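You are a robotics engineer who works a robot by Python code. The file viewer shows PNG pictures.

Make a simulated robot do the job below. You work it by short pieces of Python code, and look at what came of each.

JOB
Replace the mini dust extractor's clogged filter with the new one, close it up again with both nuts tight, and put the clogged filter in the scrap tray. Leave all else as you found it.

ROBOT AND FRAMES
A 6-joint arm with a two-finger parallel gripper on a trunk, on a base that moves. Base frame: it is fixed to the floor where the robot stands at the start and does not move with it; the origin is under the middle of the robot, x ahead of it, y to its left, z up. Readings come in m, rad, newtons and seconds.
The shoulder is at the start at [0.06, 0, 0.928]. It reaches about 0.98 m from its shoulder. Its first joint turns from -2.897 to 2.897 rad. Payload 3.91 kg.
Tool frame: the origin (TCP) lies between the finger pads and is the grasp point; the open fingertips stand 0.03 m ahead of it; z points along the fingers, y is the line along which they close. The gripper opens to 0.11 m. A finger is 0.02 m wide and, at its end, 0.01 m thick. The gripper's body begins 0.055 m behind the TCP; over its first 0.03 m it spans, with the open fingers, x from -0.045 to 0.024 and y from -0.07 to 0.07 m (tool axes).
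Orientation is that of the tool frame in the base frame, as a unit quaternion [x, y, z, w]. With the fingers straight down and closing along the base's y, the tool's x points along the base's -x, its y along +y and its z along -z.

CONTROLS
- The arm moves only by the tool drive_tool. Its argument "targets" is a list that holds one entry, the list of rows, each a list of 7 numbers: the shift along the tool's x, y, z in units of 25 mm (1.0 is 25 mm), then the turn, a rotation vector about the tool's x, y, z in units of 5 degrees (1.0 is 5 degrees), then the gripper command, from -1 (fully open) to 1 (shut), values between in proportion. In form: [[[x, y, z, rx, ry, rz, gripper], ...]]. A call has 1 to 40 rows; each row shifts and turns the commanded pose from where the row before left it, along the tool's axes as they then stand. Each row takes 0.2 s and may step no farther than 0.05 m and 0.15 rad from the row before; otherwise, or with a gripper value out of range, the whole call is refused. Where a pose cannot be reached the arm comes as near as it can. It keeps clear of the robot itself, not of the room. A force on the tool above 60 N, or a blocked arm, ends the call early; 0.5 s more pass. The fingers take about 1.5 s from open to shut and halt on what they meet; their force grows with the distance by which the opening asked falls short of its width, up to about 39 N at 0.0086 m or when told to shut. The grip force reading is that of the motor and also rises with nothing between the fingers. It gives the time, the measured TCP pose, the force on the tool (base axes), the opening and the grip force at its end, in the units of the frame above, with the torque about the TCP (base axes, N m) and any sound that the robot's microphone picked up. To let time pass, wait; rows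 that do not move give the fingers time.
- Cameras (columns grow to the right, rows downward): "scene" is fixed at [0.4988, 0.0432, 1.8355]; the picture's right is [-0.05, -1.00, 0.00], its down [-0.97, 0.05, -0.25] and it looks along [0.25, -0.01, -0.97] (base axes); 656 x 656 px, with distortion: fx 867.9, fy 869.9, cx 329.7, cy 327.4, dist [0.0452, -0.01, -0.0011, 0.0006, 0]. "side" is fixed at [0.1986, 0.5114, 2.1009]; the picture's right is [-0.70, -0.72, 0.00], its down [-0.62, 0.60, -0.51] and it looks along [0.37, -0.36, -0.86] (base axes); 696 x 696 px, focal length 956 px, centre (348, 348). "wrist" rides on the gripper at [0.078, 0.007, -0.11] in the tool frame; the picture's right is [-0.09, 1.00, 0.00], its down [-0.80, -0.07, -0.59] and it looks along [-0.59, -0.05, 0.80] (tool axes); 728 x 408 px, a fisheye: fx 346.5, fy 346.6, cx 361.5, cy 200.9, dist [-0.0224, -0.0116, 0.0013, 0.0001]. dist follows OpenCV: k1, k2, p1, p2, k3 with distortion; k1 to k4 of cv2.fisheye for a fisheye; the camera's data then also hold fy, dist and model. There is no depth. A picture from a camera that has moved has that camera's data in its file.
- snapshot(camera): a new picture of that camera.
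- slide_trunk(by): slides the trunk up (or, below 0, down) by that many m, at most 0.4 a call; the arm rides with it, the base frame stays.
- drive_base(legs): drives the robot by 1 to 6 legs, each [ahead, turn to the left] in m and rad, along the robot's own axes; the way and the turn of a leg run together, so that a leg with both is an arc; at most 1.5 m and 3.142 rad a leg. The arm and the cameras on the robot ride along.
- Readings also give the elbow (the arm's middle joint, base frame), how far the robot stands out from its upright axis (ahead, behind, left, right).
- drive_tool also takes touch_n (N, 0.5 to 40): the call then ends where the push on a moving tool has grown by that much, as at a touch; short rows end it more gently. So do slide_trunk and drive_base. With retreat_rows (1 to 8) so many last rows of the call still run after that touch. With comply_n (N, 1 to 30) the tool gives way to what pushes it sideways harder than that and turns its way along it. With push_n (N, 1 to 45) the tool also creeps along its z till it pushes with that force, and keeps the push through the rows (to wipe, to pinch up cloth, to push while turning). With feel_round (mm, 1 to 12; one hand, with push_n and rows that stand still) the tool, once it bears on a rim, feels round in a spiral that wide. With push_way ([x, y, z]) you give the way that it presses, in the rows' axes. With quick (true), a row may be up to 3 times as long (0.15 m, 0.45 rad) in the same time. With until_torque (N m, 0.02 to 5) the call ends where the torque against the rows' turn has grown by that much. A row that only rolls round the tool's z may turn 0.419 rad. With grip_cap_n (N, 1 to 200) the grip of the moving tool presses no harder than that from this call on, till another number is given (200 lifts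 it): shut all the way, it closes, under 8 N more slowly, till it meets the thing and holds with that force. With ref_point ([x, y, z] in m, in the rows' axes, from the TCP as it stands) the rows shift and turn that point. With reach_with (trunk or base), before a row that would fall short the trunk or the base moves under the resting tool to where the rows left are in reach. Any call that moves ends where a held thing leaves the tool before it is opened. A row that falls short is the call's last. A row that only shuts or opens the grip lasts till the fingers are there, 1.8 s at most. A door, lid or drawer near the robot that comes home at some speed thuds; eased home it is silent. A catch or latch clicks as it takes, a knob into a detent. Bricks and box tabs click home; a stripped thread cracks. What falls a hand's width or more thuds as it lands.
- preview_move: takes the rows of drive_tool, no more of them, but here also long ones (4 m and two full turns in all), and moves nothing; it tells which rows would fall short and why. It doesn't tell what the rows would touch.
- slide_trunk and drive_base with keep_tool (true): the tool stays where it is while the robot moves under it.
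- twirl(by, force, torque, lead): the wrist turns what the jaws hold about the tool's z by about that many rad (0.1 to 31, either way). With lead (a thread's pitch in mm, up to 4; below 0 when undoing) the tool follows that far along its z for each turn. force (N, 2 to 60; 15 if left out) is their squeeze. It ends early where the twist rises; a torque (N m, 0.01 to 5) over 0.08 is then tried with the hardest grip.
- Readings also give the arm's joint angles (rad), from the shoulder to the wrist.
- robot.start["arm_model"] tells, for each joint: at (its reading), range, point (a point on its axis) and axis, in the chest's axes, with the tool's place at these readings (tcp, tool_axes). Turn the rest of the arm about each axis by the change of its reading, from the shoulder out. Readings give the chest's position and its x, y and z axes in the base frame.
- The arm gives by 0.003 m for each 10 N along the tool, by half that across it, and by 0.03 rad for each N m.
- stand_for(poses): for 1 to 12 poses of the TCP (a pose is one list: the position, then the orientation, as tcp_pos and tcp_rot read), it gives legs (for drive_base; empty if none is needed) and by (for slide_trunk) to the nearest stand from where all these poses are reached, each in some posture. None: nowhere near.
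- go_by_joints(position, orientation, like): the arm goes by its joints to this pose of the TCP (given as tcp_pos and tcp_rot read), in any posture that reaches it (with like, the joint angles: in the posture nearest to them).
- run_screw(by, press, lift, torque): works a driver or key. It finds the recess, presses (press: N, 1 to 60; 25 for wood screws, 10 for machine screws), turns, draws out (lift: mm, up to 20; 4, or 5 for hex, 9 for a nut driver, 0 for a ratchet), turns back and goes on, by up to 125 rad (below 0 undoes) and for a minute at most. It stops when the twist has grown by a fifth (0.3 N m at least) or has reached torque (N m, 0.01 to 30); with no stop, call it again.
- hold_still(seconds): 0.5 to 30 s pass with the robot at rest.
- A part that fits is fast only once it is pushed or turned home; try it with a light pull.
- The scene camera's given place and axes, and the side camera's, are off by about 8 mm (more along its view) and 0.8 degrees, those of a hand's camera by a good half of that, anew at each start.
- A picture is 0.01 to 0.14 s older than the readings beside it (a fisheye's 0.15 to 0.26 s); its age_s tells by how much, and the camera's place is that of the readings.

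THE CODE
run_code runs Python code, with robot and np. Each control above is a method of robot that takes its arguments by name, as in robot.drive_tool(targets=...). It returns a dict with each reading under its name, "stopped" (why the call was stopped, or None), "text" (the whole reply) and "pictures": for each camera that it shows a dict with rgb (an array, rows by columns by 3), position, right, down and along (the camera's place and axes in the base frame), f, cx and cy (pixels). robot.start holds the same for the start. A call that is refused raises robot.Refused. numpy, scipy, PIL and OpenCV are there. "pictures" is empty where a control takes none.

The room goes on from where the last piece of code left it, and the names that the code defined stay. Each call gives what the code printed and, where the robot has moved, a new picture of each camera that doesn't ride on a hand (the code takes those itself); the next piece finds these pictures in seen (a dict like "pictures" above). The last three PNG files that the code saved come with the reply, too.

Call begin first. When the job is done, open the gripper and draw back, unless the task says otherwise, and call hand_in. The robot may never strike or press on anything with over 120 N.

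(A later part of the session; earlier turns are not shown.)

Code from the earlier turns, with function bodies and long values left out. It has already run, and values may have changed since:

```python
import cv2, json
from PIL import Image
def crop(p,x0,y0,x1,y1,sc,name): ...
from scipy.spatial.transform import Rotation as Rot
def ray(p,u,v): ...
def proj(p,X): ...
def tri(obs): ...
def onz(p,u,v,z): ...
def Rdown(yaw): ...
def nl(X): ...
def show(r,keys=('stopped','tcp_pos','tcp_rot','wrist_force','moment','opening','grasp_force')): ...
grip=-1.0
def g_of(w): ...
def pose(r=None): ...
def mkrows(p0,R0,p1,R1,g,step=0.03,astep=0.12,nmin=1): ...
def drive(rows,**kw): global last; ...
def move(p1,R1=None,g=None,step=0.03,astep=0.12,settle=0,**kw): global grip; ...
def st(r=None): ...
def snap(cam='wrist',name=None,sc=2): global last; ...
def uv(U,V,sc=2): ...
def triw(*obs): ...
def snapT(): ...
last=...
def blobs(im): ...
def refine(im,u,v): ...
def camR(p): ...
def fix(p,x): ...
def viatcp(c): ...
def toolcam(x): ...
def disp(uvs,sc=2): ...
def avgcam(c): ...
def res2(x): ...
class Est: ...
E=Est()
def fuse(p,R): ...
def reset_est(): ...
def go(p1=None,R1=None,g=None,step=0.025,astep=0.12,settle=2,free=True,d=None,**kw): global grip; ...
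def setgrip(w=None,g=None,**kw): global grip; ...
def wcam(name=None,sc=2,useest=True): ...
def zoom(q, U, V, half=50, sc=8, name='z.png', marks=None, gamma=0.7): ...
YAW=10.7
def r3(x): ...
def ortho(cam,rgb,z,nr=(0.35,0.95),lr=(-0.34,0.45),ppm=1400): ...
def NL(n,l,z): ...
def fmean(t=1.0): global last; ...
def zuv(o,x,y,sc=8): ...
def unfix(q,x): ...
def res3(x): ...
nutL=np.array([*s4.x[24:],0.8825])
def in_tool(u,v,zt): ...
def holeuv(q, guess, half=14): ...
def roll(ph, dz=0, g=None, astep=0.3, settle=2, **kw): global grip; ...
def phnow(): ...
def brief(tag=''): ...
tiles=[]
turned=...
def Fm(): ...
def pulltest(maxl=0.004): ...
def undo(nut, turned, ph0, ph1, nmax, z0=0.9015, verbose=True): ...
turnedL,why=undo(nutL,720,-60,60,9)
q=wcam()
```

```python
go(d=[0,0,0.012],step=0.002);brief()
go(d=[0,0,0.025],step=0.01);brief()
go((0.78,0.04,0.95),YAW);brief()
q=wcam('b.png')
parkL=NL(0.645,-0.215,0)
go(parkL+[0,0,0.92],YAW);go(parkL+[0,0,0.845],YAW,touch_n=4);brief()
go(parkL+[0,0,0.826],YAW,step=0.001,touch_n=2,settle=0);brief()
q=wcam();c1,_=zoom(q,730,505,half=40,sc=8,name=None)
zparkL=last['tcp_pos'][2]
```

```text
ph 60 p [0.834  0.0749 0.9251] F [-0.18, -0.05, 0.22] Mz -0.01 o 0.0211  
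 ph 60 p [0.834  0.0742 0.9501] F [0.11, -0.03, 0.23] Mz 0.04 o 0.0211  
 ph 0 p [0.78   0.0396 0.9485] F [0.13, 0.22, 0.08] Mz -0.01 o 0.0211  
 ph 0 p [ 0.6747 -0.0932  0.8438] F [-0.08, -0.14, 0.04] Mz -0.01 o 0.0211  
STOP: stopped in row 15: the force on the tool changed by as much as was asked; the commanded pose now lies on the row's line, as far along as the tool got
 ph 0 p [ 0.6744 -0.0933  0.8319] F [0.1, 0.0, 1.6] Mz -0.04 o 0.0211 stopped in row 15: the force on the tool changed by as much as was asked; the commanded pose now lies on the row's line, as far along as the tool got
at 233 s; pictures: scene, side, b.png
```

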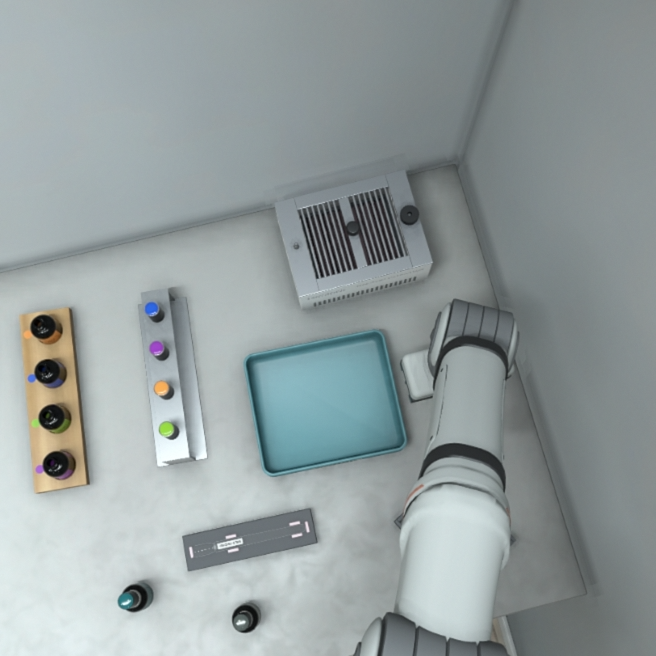

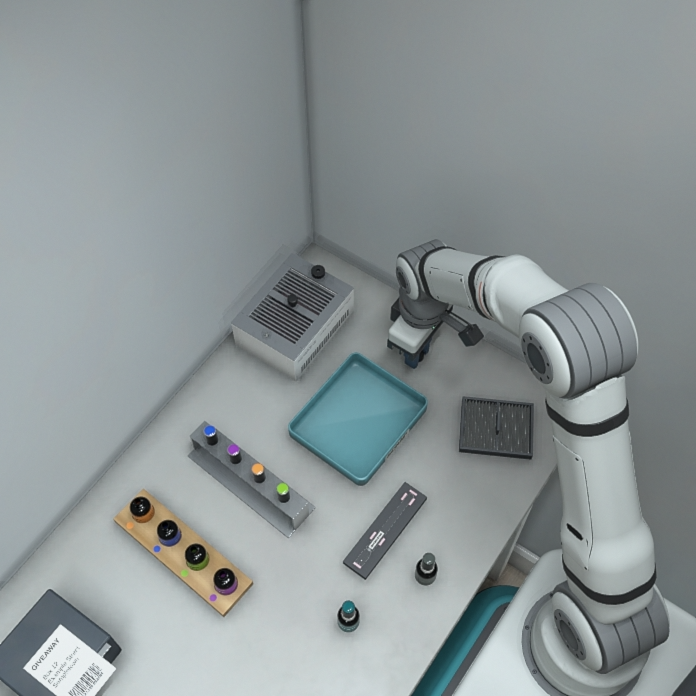

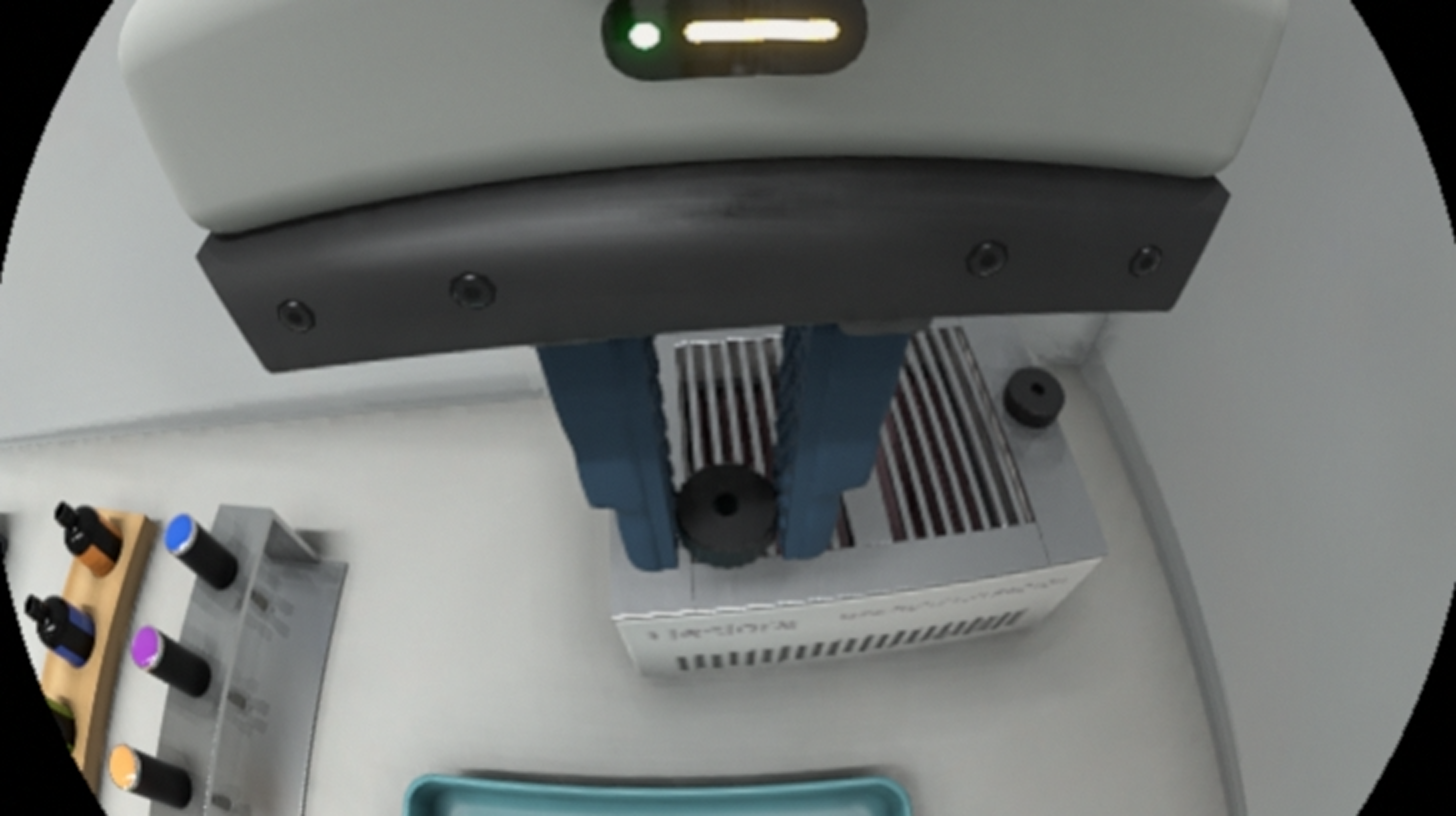

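```python
setgrip(0.034);brief()
q=wcam();c2,_=zoom(q,730,505,half=40,sc=8,name=None)
pL=E.p.copy()
go(d=[0,0,0.02],step=0.005);go(d=[0,0,0.08])
Image.fromarray(np.hstack([c1,c2])).save('c.png')
go((0.80,-0.03,0.945),YAW-20,g=g_of(0.04))
nutR=nutL+np.array([0.8624-0.8359,-0.0593-0.0735,0])
go((nutR[0],nutR[1],0.925),YAW-20,touch_n=4);st()
VR=[];tiles=[]
for ph in (20,-20,-60,-95):
    go(None,YAW+ph,astep=0.1,settle=3);brief()
    if last['stopped'] or np.linalg.norm(Fm())>3: break
    q=wcam('b.png' if ph==-20 else None);VR.append(q)
    c,o=zoom(q,730,555,half=32,sc=8,name=None,marks=[nutR]);tiles.append(c);print(o)
Image.fromarray(np.vstack([np.hstack(tiles[:2]),np.hstack(tiles[2:4])])).save('a.png')
```

```text
ph 0 p [ 0.6744 -0.0933  0.8316] F [0.0, -0.24, 0.29] Mz -0.03 o 0.0338  
t 241.8 p [ 0.8597 -0.0588  0.9262] rpy [ 0.12 -0.11 -9.18] F [0.5, 0.1, 0.0] M [0.01, 0.02, -0.01] open 0.04 gf 0.1 stop None 
 ph 20 p [ 0.8594 -0.0588  0.9235] F [0.48, 0.23, -0.22] Mz 0.01 o 0.04  
(333, 245)
 ph -20 p [ 0.8591 -0.0585  0.9239] F [0.25, 0.04, 0.21] Mz 0.01 o 0.04  
(333, 245)
 ph -60 p [ 0.8595 -0.0585  0.9261] F [0.1, 0.44, -0.13] Mz 0.02 o 0.04  
(333, 245)
 ph -95 p [ 0.8616 -0.0599  0.9248] F [-0.14, -0.12, 0.09] Mz -0.02 o 0.04  
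(333, 245)
at 250 s; pictures: scene, side, c.png, b.png, a.png
```

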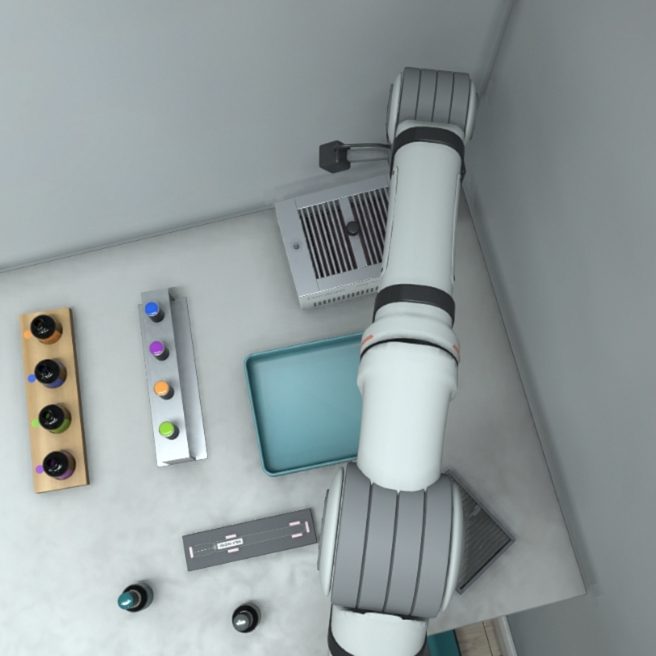

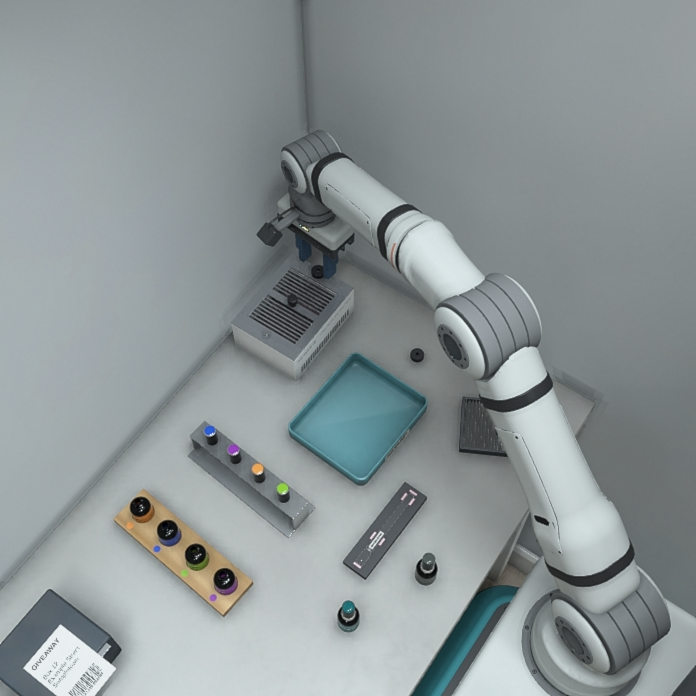

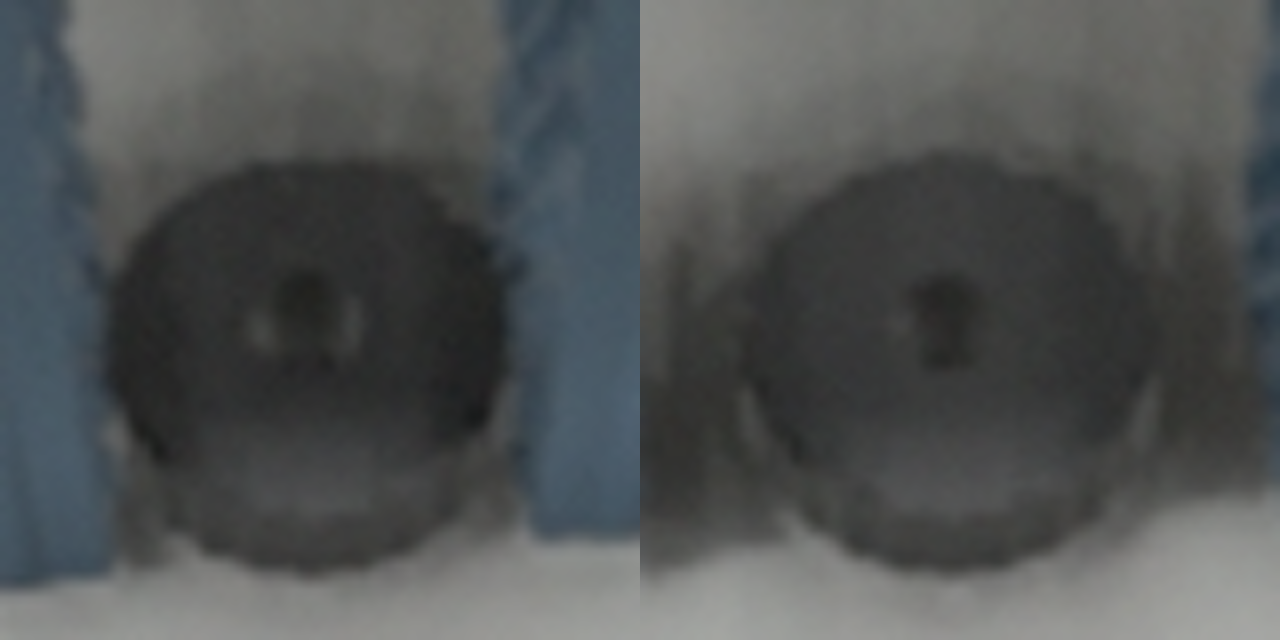

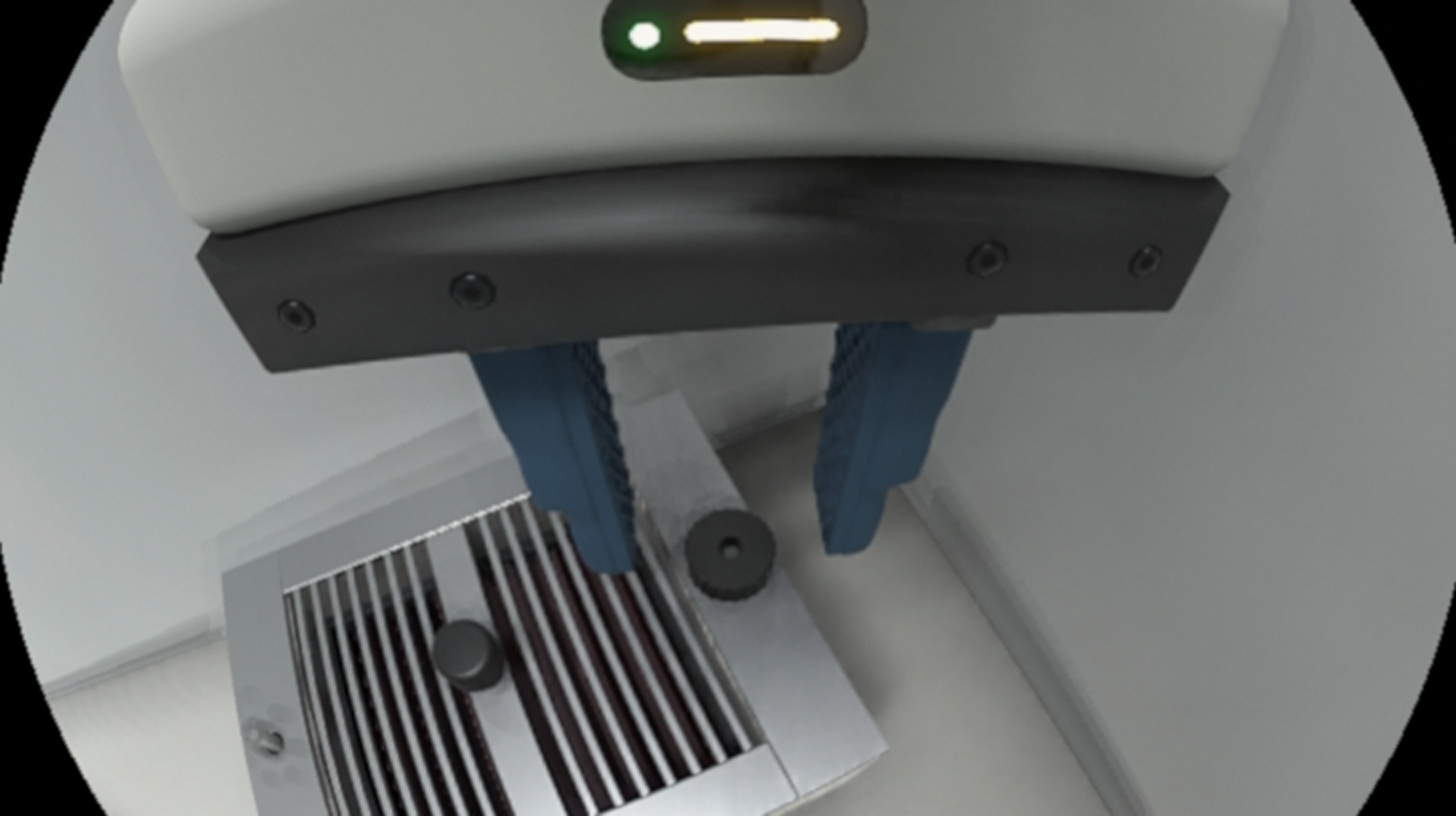

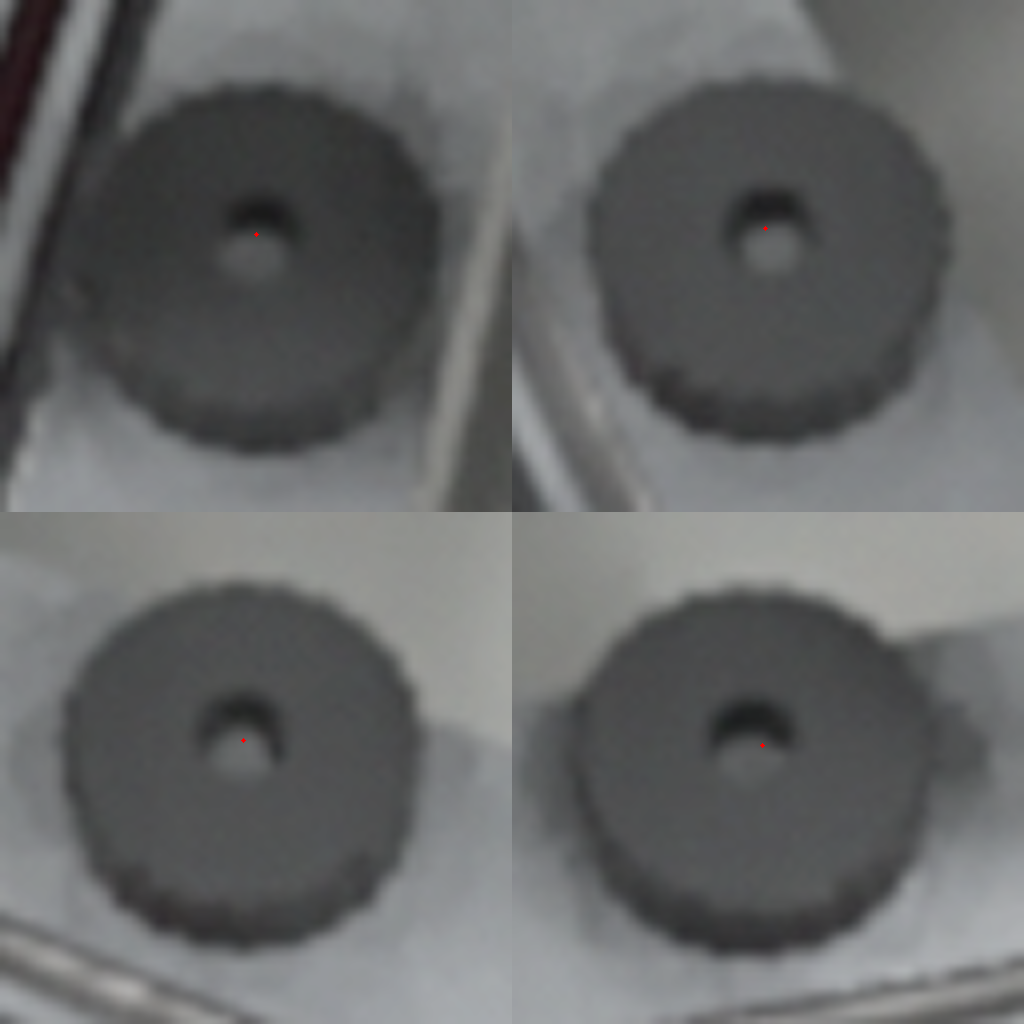

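```python
go((nutR[0],nutR[1],0.925),YAW-95,g=g_of(0.032))
go((nutR[0],nutR[1],0.9015),YAW-95,step=0.004,touch_n=4);brief()
setgrip(g=1,grip_cap_n=30);brief()
ph=-95;out=[]
for i in range(24):
    ph+=0.25
    roll(ph,settle=1);out.append(last['moment'][2])
print(out);brief()
for i in range(10):
    ph+=3
    roll(ph,settle=1);print(last['moment'][2],end=' ')
```

```text
ph -95 p [ 0.8605 -0.0598  0.9002] F [0.04, -0.29, -0.18] Mz -0.04 o 0.032  
 ph -95 p [ 0.8608 -0.0598  0.8998] F [-0.79, 0.01, 0.23] Mz 0.01 o 0.0206  
[0.0, -0.03, -0.02, -0.05, -0.08, -0.03, -0.04, 0.0, -0.01, -0.05, 0.0, -0.02, -0.02, -0.05, 0.01, -0.04, -0.04, -0.11, -0.03, -0.07, -0.06, -0.06, -0.04, -0.05]
 ph -89 p [ 0.8604 -0.0593  0.9007] F [2.8, -0.8, -0.3] Mz -0.05 o 0.0206  
-0.06 -0.05 -0.05 0.0 -0.03 -0.02 -0.06 0.0 -0.02 -0.03
at 273 s; pictures: scene, side
```

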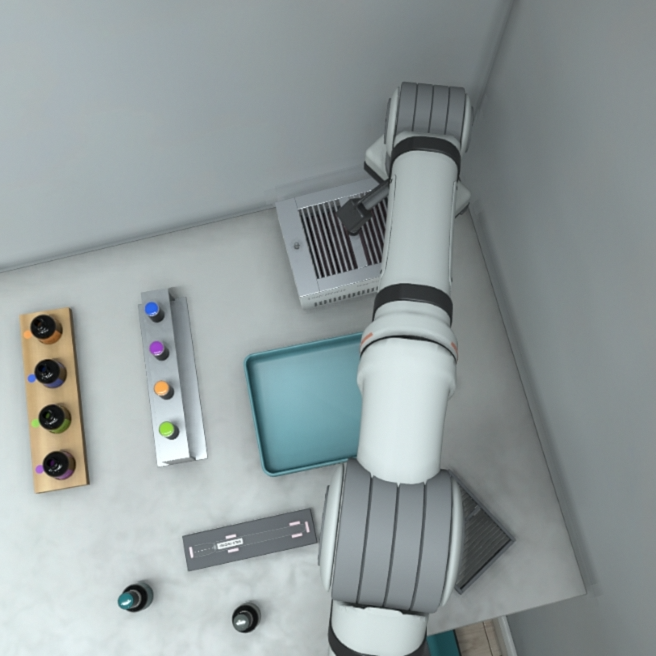

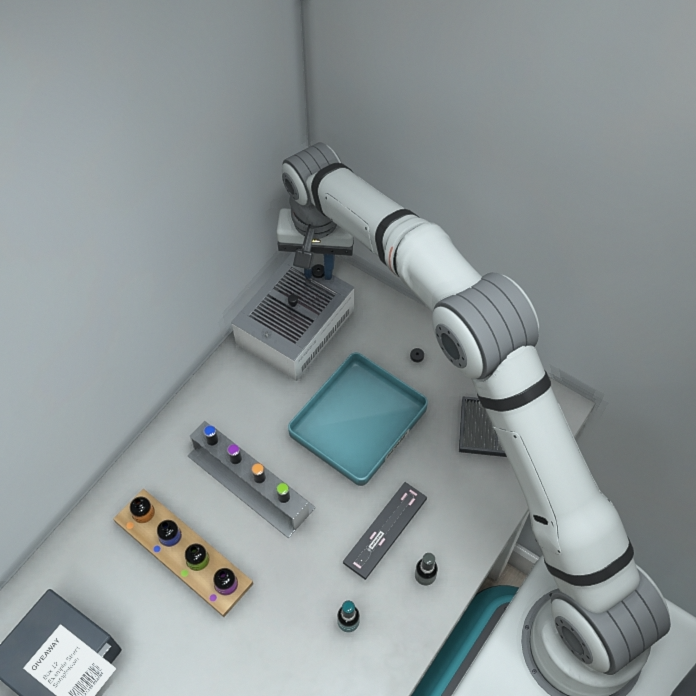

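```python
roll(25,0.0002);brief();turnedR=120
setgrip(0.030)
for i in range(6):
    go((nutR[0],nutR[1],0.9015+0.0008*turnedR/360),YAW-95,astep=0.145)
    setgrip(g=1,grip_cap_n=15);f0=Fm()
    roll(25,0.00027);turnedR+=120;brief(str(f0))
    if last['stopped']: break
    setgrip(0.030)
turnedR,why=undo(nutR,turnedR,-95,25,4);print(why)
q=wcam('b.png');zoom(q,730,505,half=50,sc=8,name='a.png',marks=[q['tcp']+q['R'].apply([0,0,0.019])]);
```

```text
ph 25 p [ 0.8607 -0.0606  0.903 ] F [1.07, -1.49, -2.74] Mz 0.02 o 0.0205  
[ 1.89 -0.34  0.55] ph 25 p [ 0.8595 -0.0605  0.9011] F [0.06, -3.02, 2.57] Mz -0.05 o 0.0212  
[0.5  0.12 0.4 ] ph 25 p [ 0.8609 -0.0614  0.9017] F [-0.09, -3.33, 0.67] Mz 0.03 o 0.0202  
[-0.14 -0.33  0.51] ph 25 p [ 0.8598 -0.0609  0.9008] F [2.82, -3.58, 0.75] Mz -0.05 o 0.0208  
[ 1.3  -0.17  0.64] ph 25 p [ 0.8598 -0.0608  0.9005] F [-0.34, -5.64, 0.81] Mz -0.05 o 0.0211  
[-0.32 -0.21 -0.04] ph 25 p [ 0.8596 -0.061   0.9016] F [-0.22, -5.33, 0.55] Mz -0.01 o 0.0199  
[ 1.4  -0.25  0.3 ] ph 25 p [ 0.8601 -0.0613  0.8994] F [-0.19, -2.91, 0.42] Mz -0.03 o 0.0209  
off by [ 0.0011 -0.003  -0.0032]
2.67 turns grip [ 1.2 -0.1] end [ 1.6 -5.3 -0.4] 0.0 pull -1.92 1 [ 0.8616 -0.0622  0.9011]
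3.00 turns grip [ 2.1 -0.2] end [ 1.3 -5.   0.2] 0.0 pull -1.36 1 [ 0.8601 -0.0607  0.9021]
3.33 turns grip [ 1.5 -0.2] end [-0.1 -2.8  0.8] 0.01 pull -1.29 4 [ 0.8604 -0.06    0.9044]
free
at 372 s; pictures: scene, side, b.png, a.png
```

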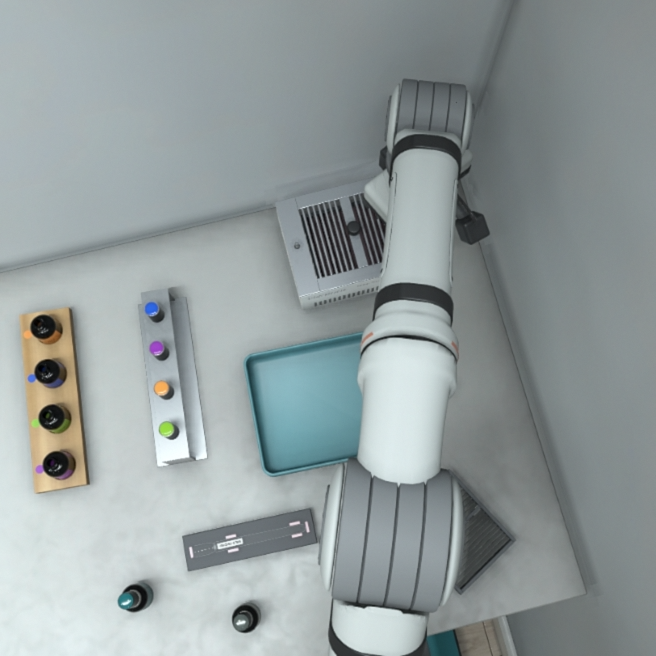

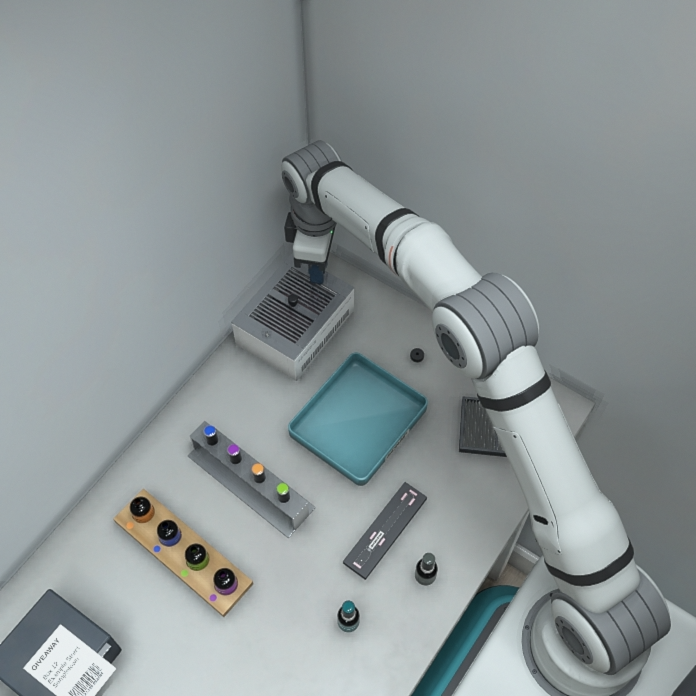

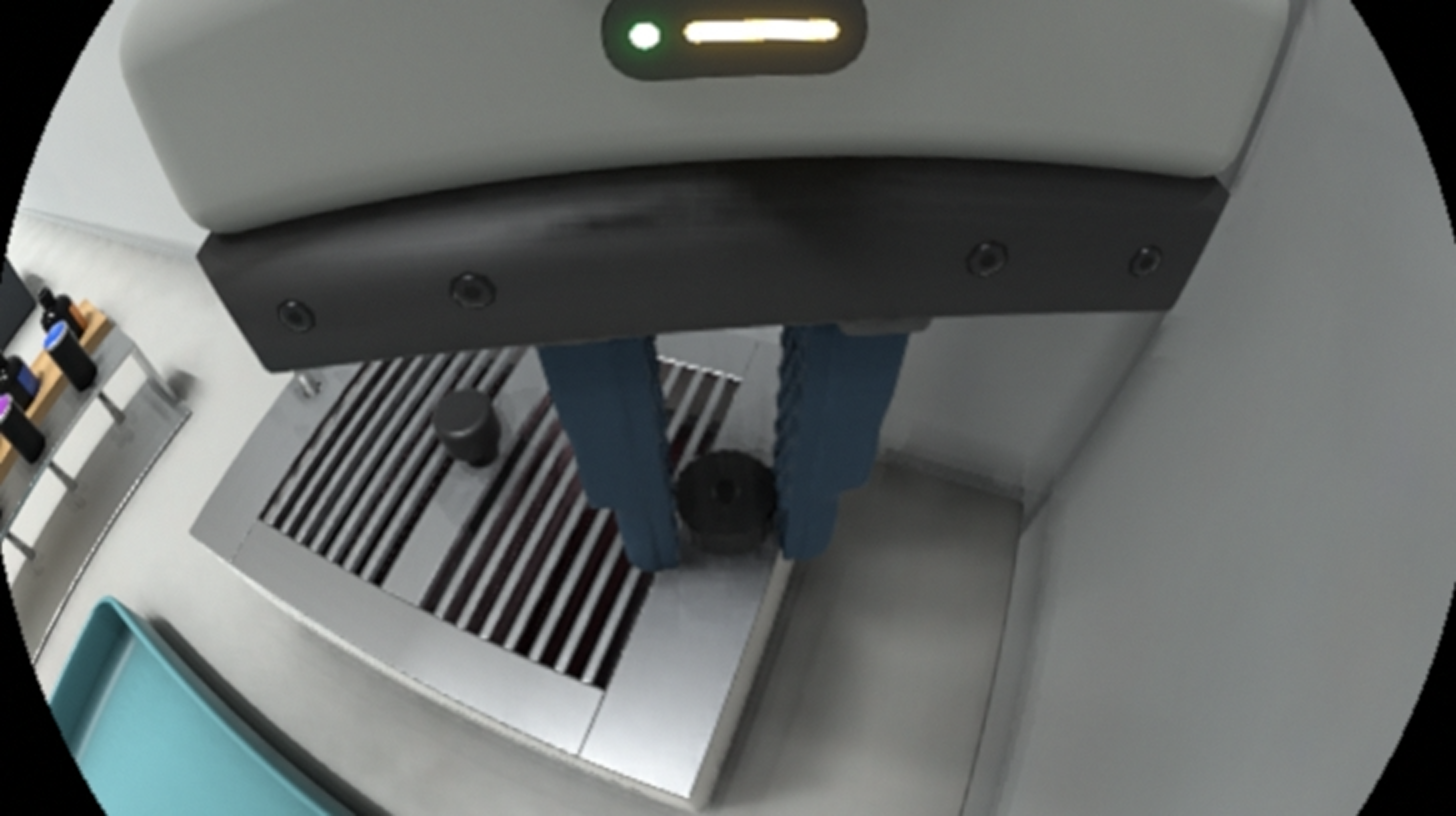

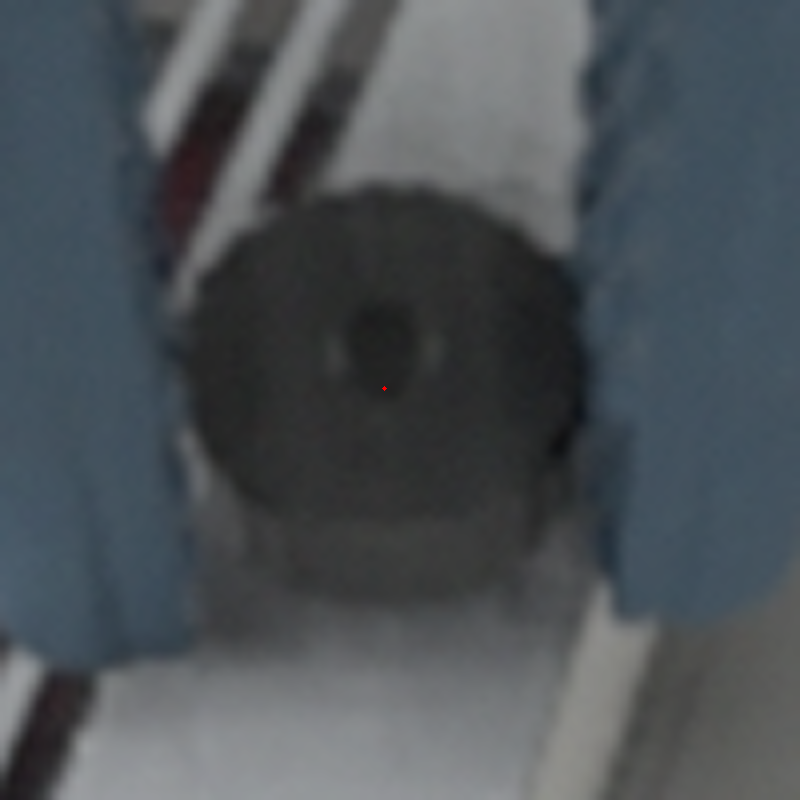

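```python
brief()
for i in range(8):
    f=Fm()
    d=np.clip(np.array([f[0],f[1]])*0.00015,-0.0006,0.0006)
    go(d=[d[0],d[1],0.0015],free=False,settle=3);brief()
    if Fm()[2]<-3: break
q=wcam('b.png');zoom(q,730,505,half=50,sc=8,name='a.png',marks=[q['tcp']+q['R'].apply([0,0,0.019])]);
```

```text
ph 25 p [ 0.8604 -0.06    0.9044] F [-0.69, -2.86, -1.29] Mz 0.01 o 0.0208  
 ph 25 p [ 0.86   -0.0599  0.9053] F [-0.68, -1.18, -0.34] Mz 0.02 o 0.0208  
 ph 25 p [ 0.8594 -0.0608  0.9078] F [-0.02, -0.07, 0.01] Mz 0.0 o 0.0208  
 ph 25 p [ 0.8608 -0.0608  0.9087] F [-0.02, 0.15, -0.17] Mz -0.01 o 0.0208  
 ph 25 p [ 0.8603 -0.06    0.9104] F [0.2, -0.07, 0.17] Mz -0.02 o 0.0207  
 ph 25 p [ 0.8598 -0.0611  0.9138] F [-0.16, -0.19, 0.02] Mz -0.03 o 0.0207  
 ph 25 p [ 0.8614 -0.0598  0.9156] F [-0.1, 0.31, 0.02] Mz 0.0 o 0.0207  
 ph 25 p [ 0.8603 -0.0596  0.9159] F [0.16, -0.38, 0.34] Mz -0.02 o 0.0207  
 ph 25 p [ 0.8603 -0.0608  0.917 ] F [-0.16, -0.21, -0.07] Mz 0.03 o 0.0207
at 379 s; pictures: scene, side, b.png, a.png
```

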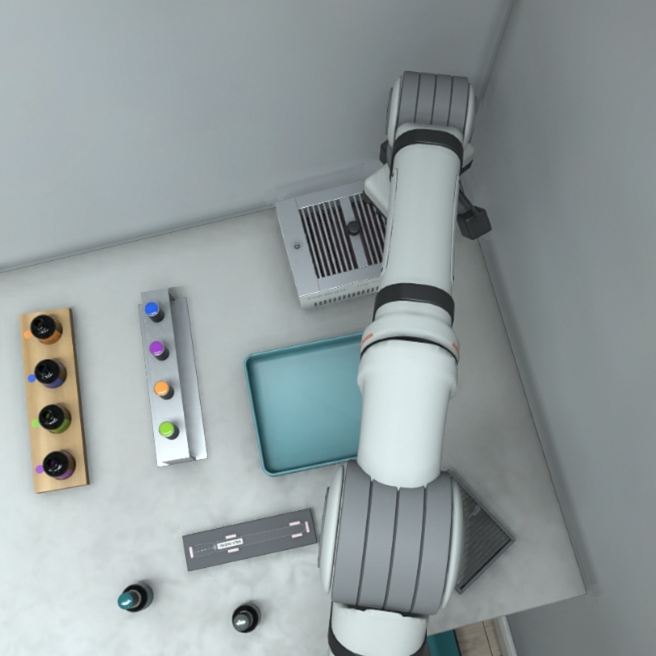

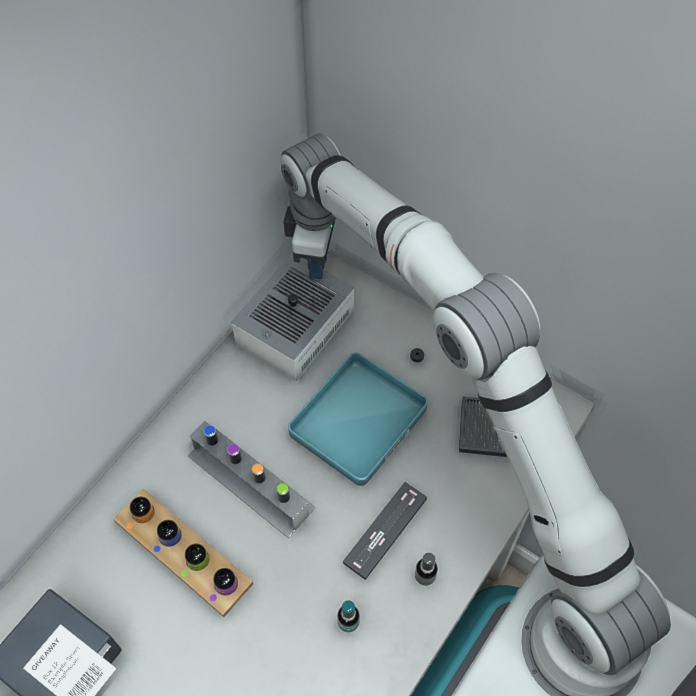

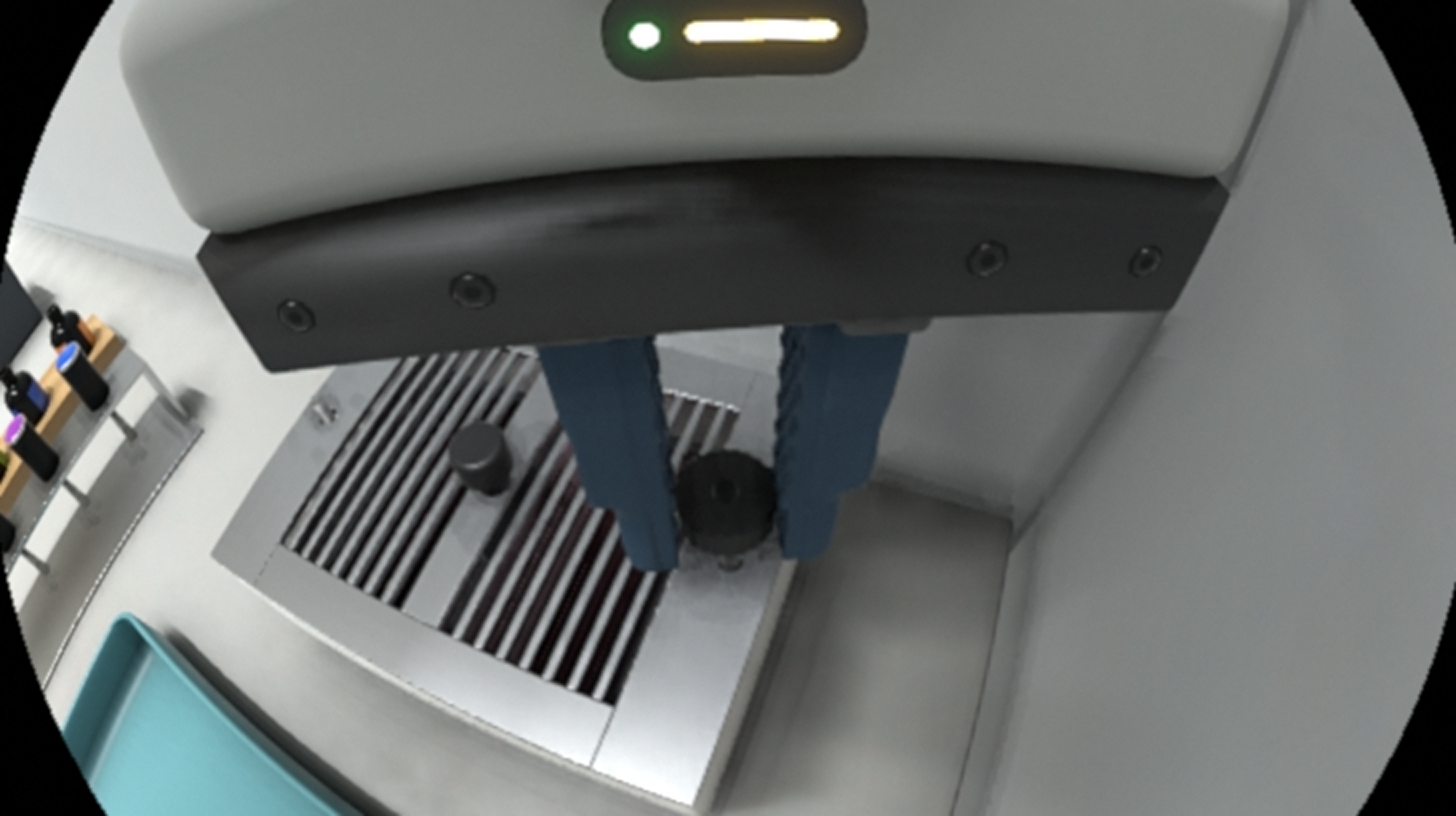

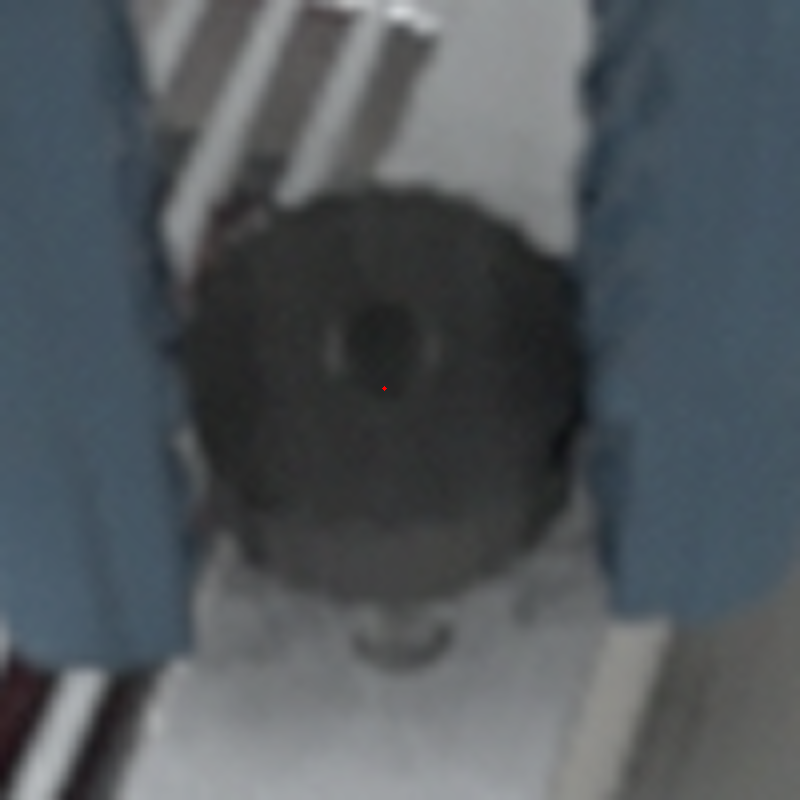

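```python
reset_est()
go(d=[0,0,0.03],step=0.006);brief()
go((0.80,-0.06,0.95),YAW)
parkR=NL(0.70,-0.215,0)
go(parkR+[0,0,0.93],YAW);go(parkR+[0,0,0.845],YAW,touch_n=4);brief()
go(parkR+[0,0,0.825],YAW,step=0.001,touch_n=2,settle=0);brief()
q=wcam();c1,_=zoom(q,730,505,half=40,sc=8,name=None)
setgrip(0.034);brief()
q=wcam();c2,_=zoom(q,730,505,half=40,sc=8,name=None)
pR=E.p.copy()
go(d=[0,0,0.02],step=0.005);go(d=[0,0,0.03]);q=wcam('b.png')
go(d=[0,0,0.06])
Image.fromarray(np.hstack([c1,c2])).save('c.png')
```

```text
ph 25 p [ 0.8596 -0.0601  0.9463] F [-0.16, 0.54, 0.01] Mz 0.0 o 0.0207  
 ph -0 p [ 0.7271 -0.0837  0.8443] F [-0.12, -0.27, 0.3] Mz -0.02 o 0.0207  
STOP: stopped in row 17: the force on the tool changed by as much as was asked; the commanded pose now lies on the row's line, as far along as the tool got
 ph -0 p [ 0.7275 -0.0835  0.8292] F [0.1, -0.6, 0.9] Mz 0.0 o 0.0207 stopped in row 17: the force on the tool changed by as much as was asked; the commanded pose now lies on the row's line, as far along as the tool got 
 ph -0 p [ 0.7276 -0.0833  0.8292] F [-0.31, 0.56, 0.99] Mz 0.02 o 0.0337
at 396 s; pictures: scene, side, b.png, c.png
```

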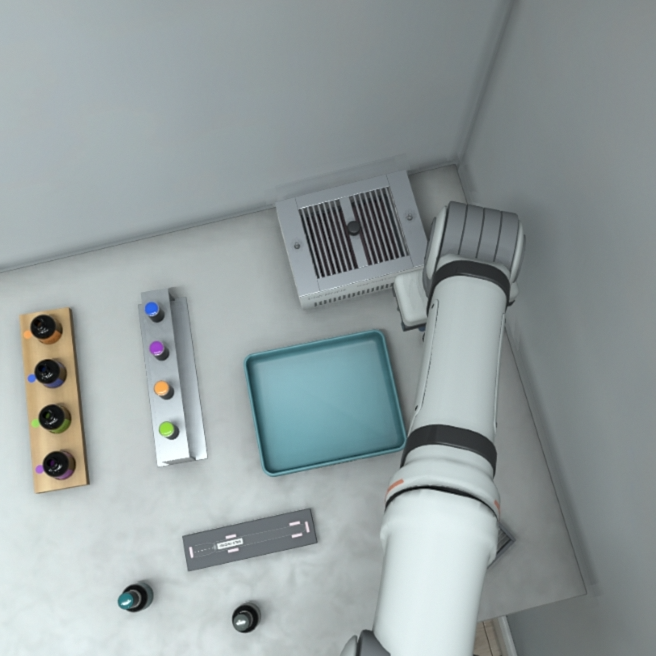

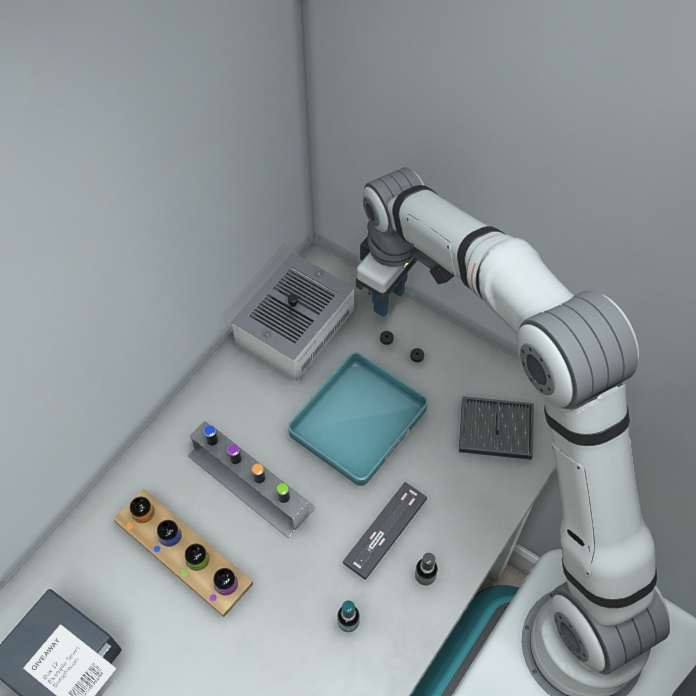

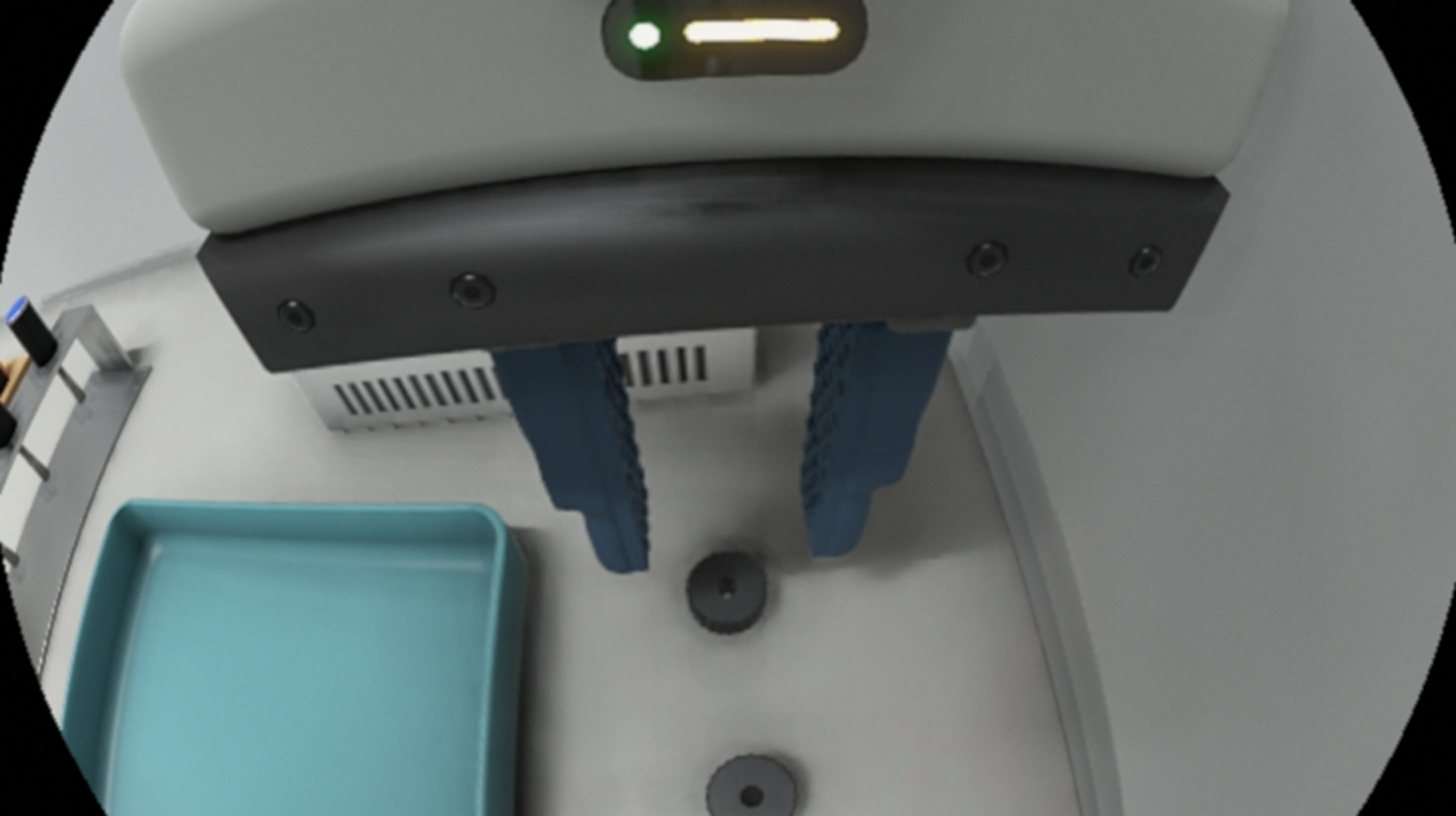

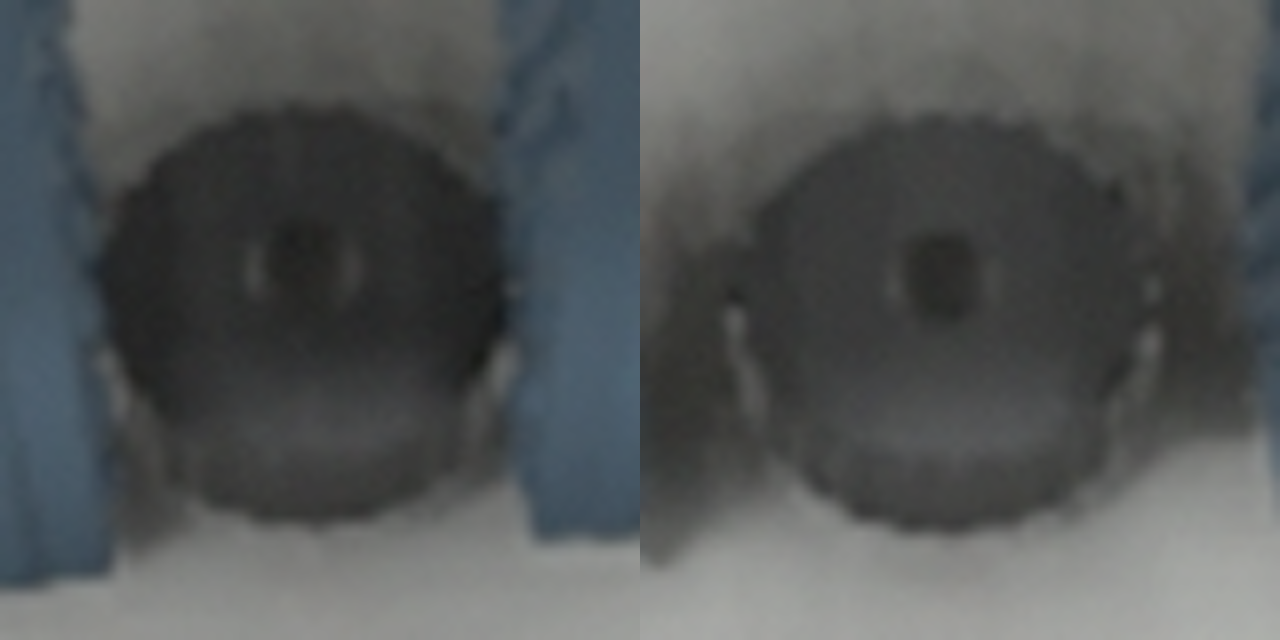

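```python
go(NL(0.62,-0.1,0.99),YAW,g=g_of(0.11))
go(NL(0.50,0.33,0.99),YAW,step=0.035);brief()
v1=wcam('a.png')
o=ortho(v1,v1['rgb'],0.80,nr=(0.35,0.75),lr=(0.1,0.6),ppm=2000)
for n in np.arange(0.4,0.75,0.1):
    y=int((0.75-n)*2000);cv2.line(o,(0,y),(o.shape[1],y),(255,255,0),1);cv2.putText(o,'%.1f'%n,(2,y-3),0,0.5,(255,0,0))
for l in np.arange(0.2,0.6,0.1):
    x=int((0.6-l)*2000);cv2.line(o,(x,0),(x,o.shape[0]),(255,255,0),1);cv2.putText(o,'%.1f'%l,(x+2,14),0,0.5,(255,0,0))
Image.fromarray(o).save('b.png')
```

```text
ph -0 p [0.4299 0.4169 0.9883] F [-0.47, 1.01, 0.34] Mz -0.01 o 0.1096
at 401 s; pictures: scene, side, a.png, b.png
```

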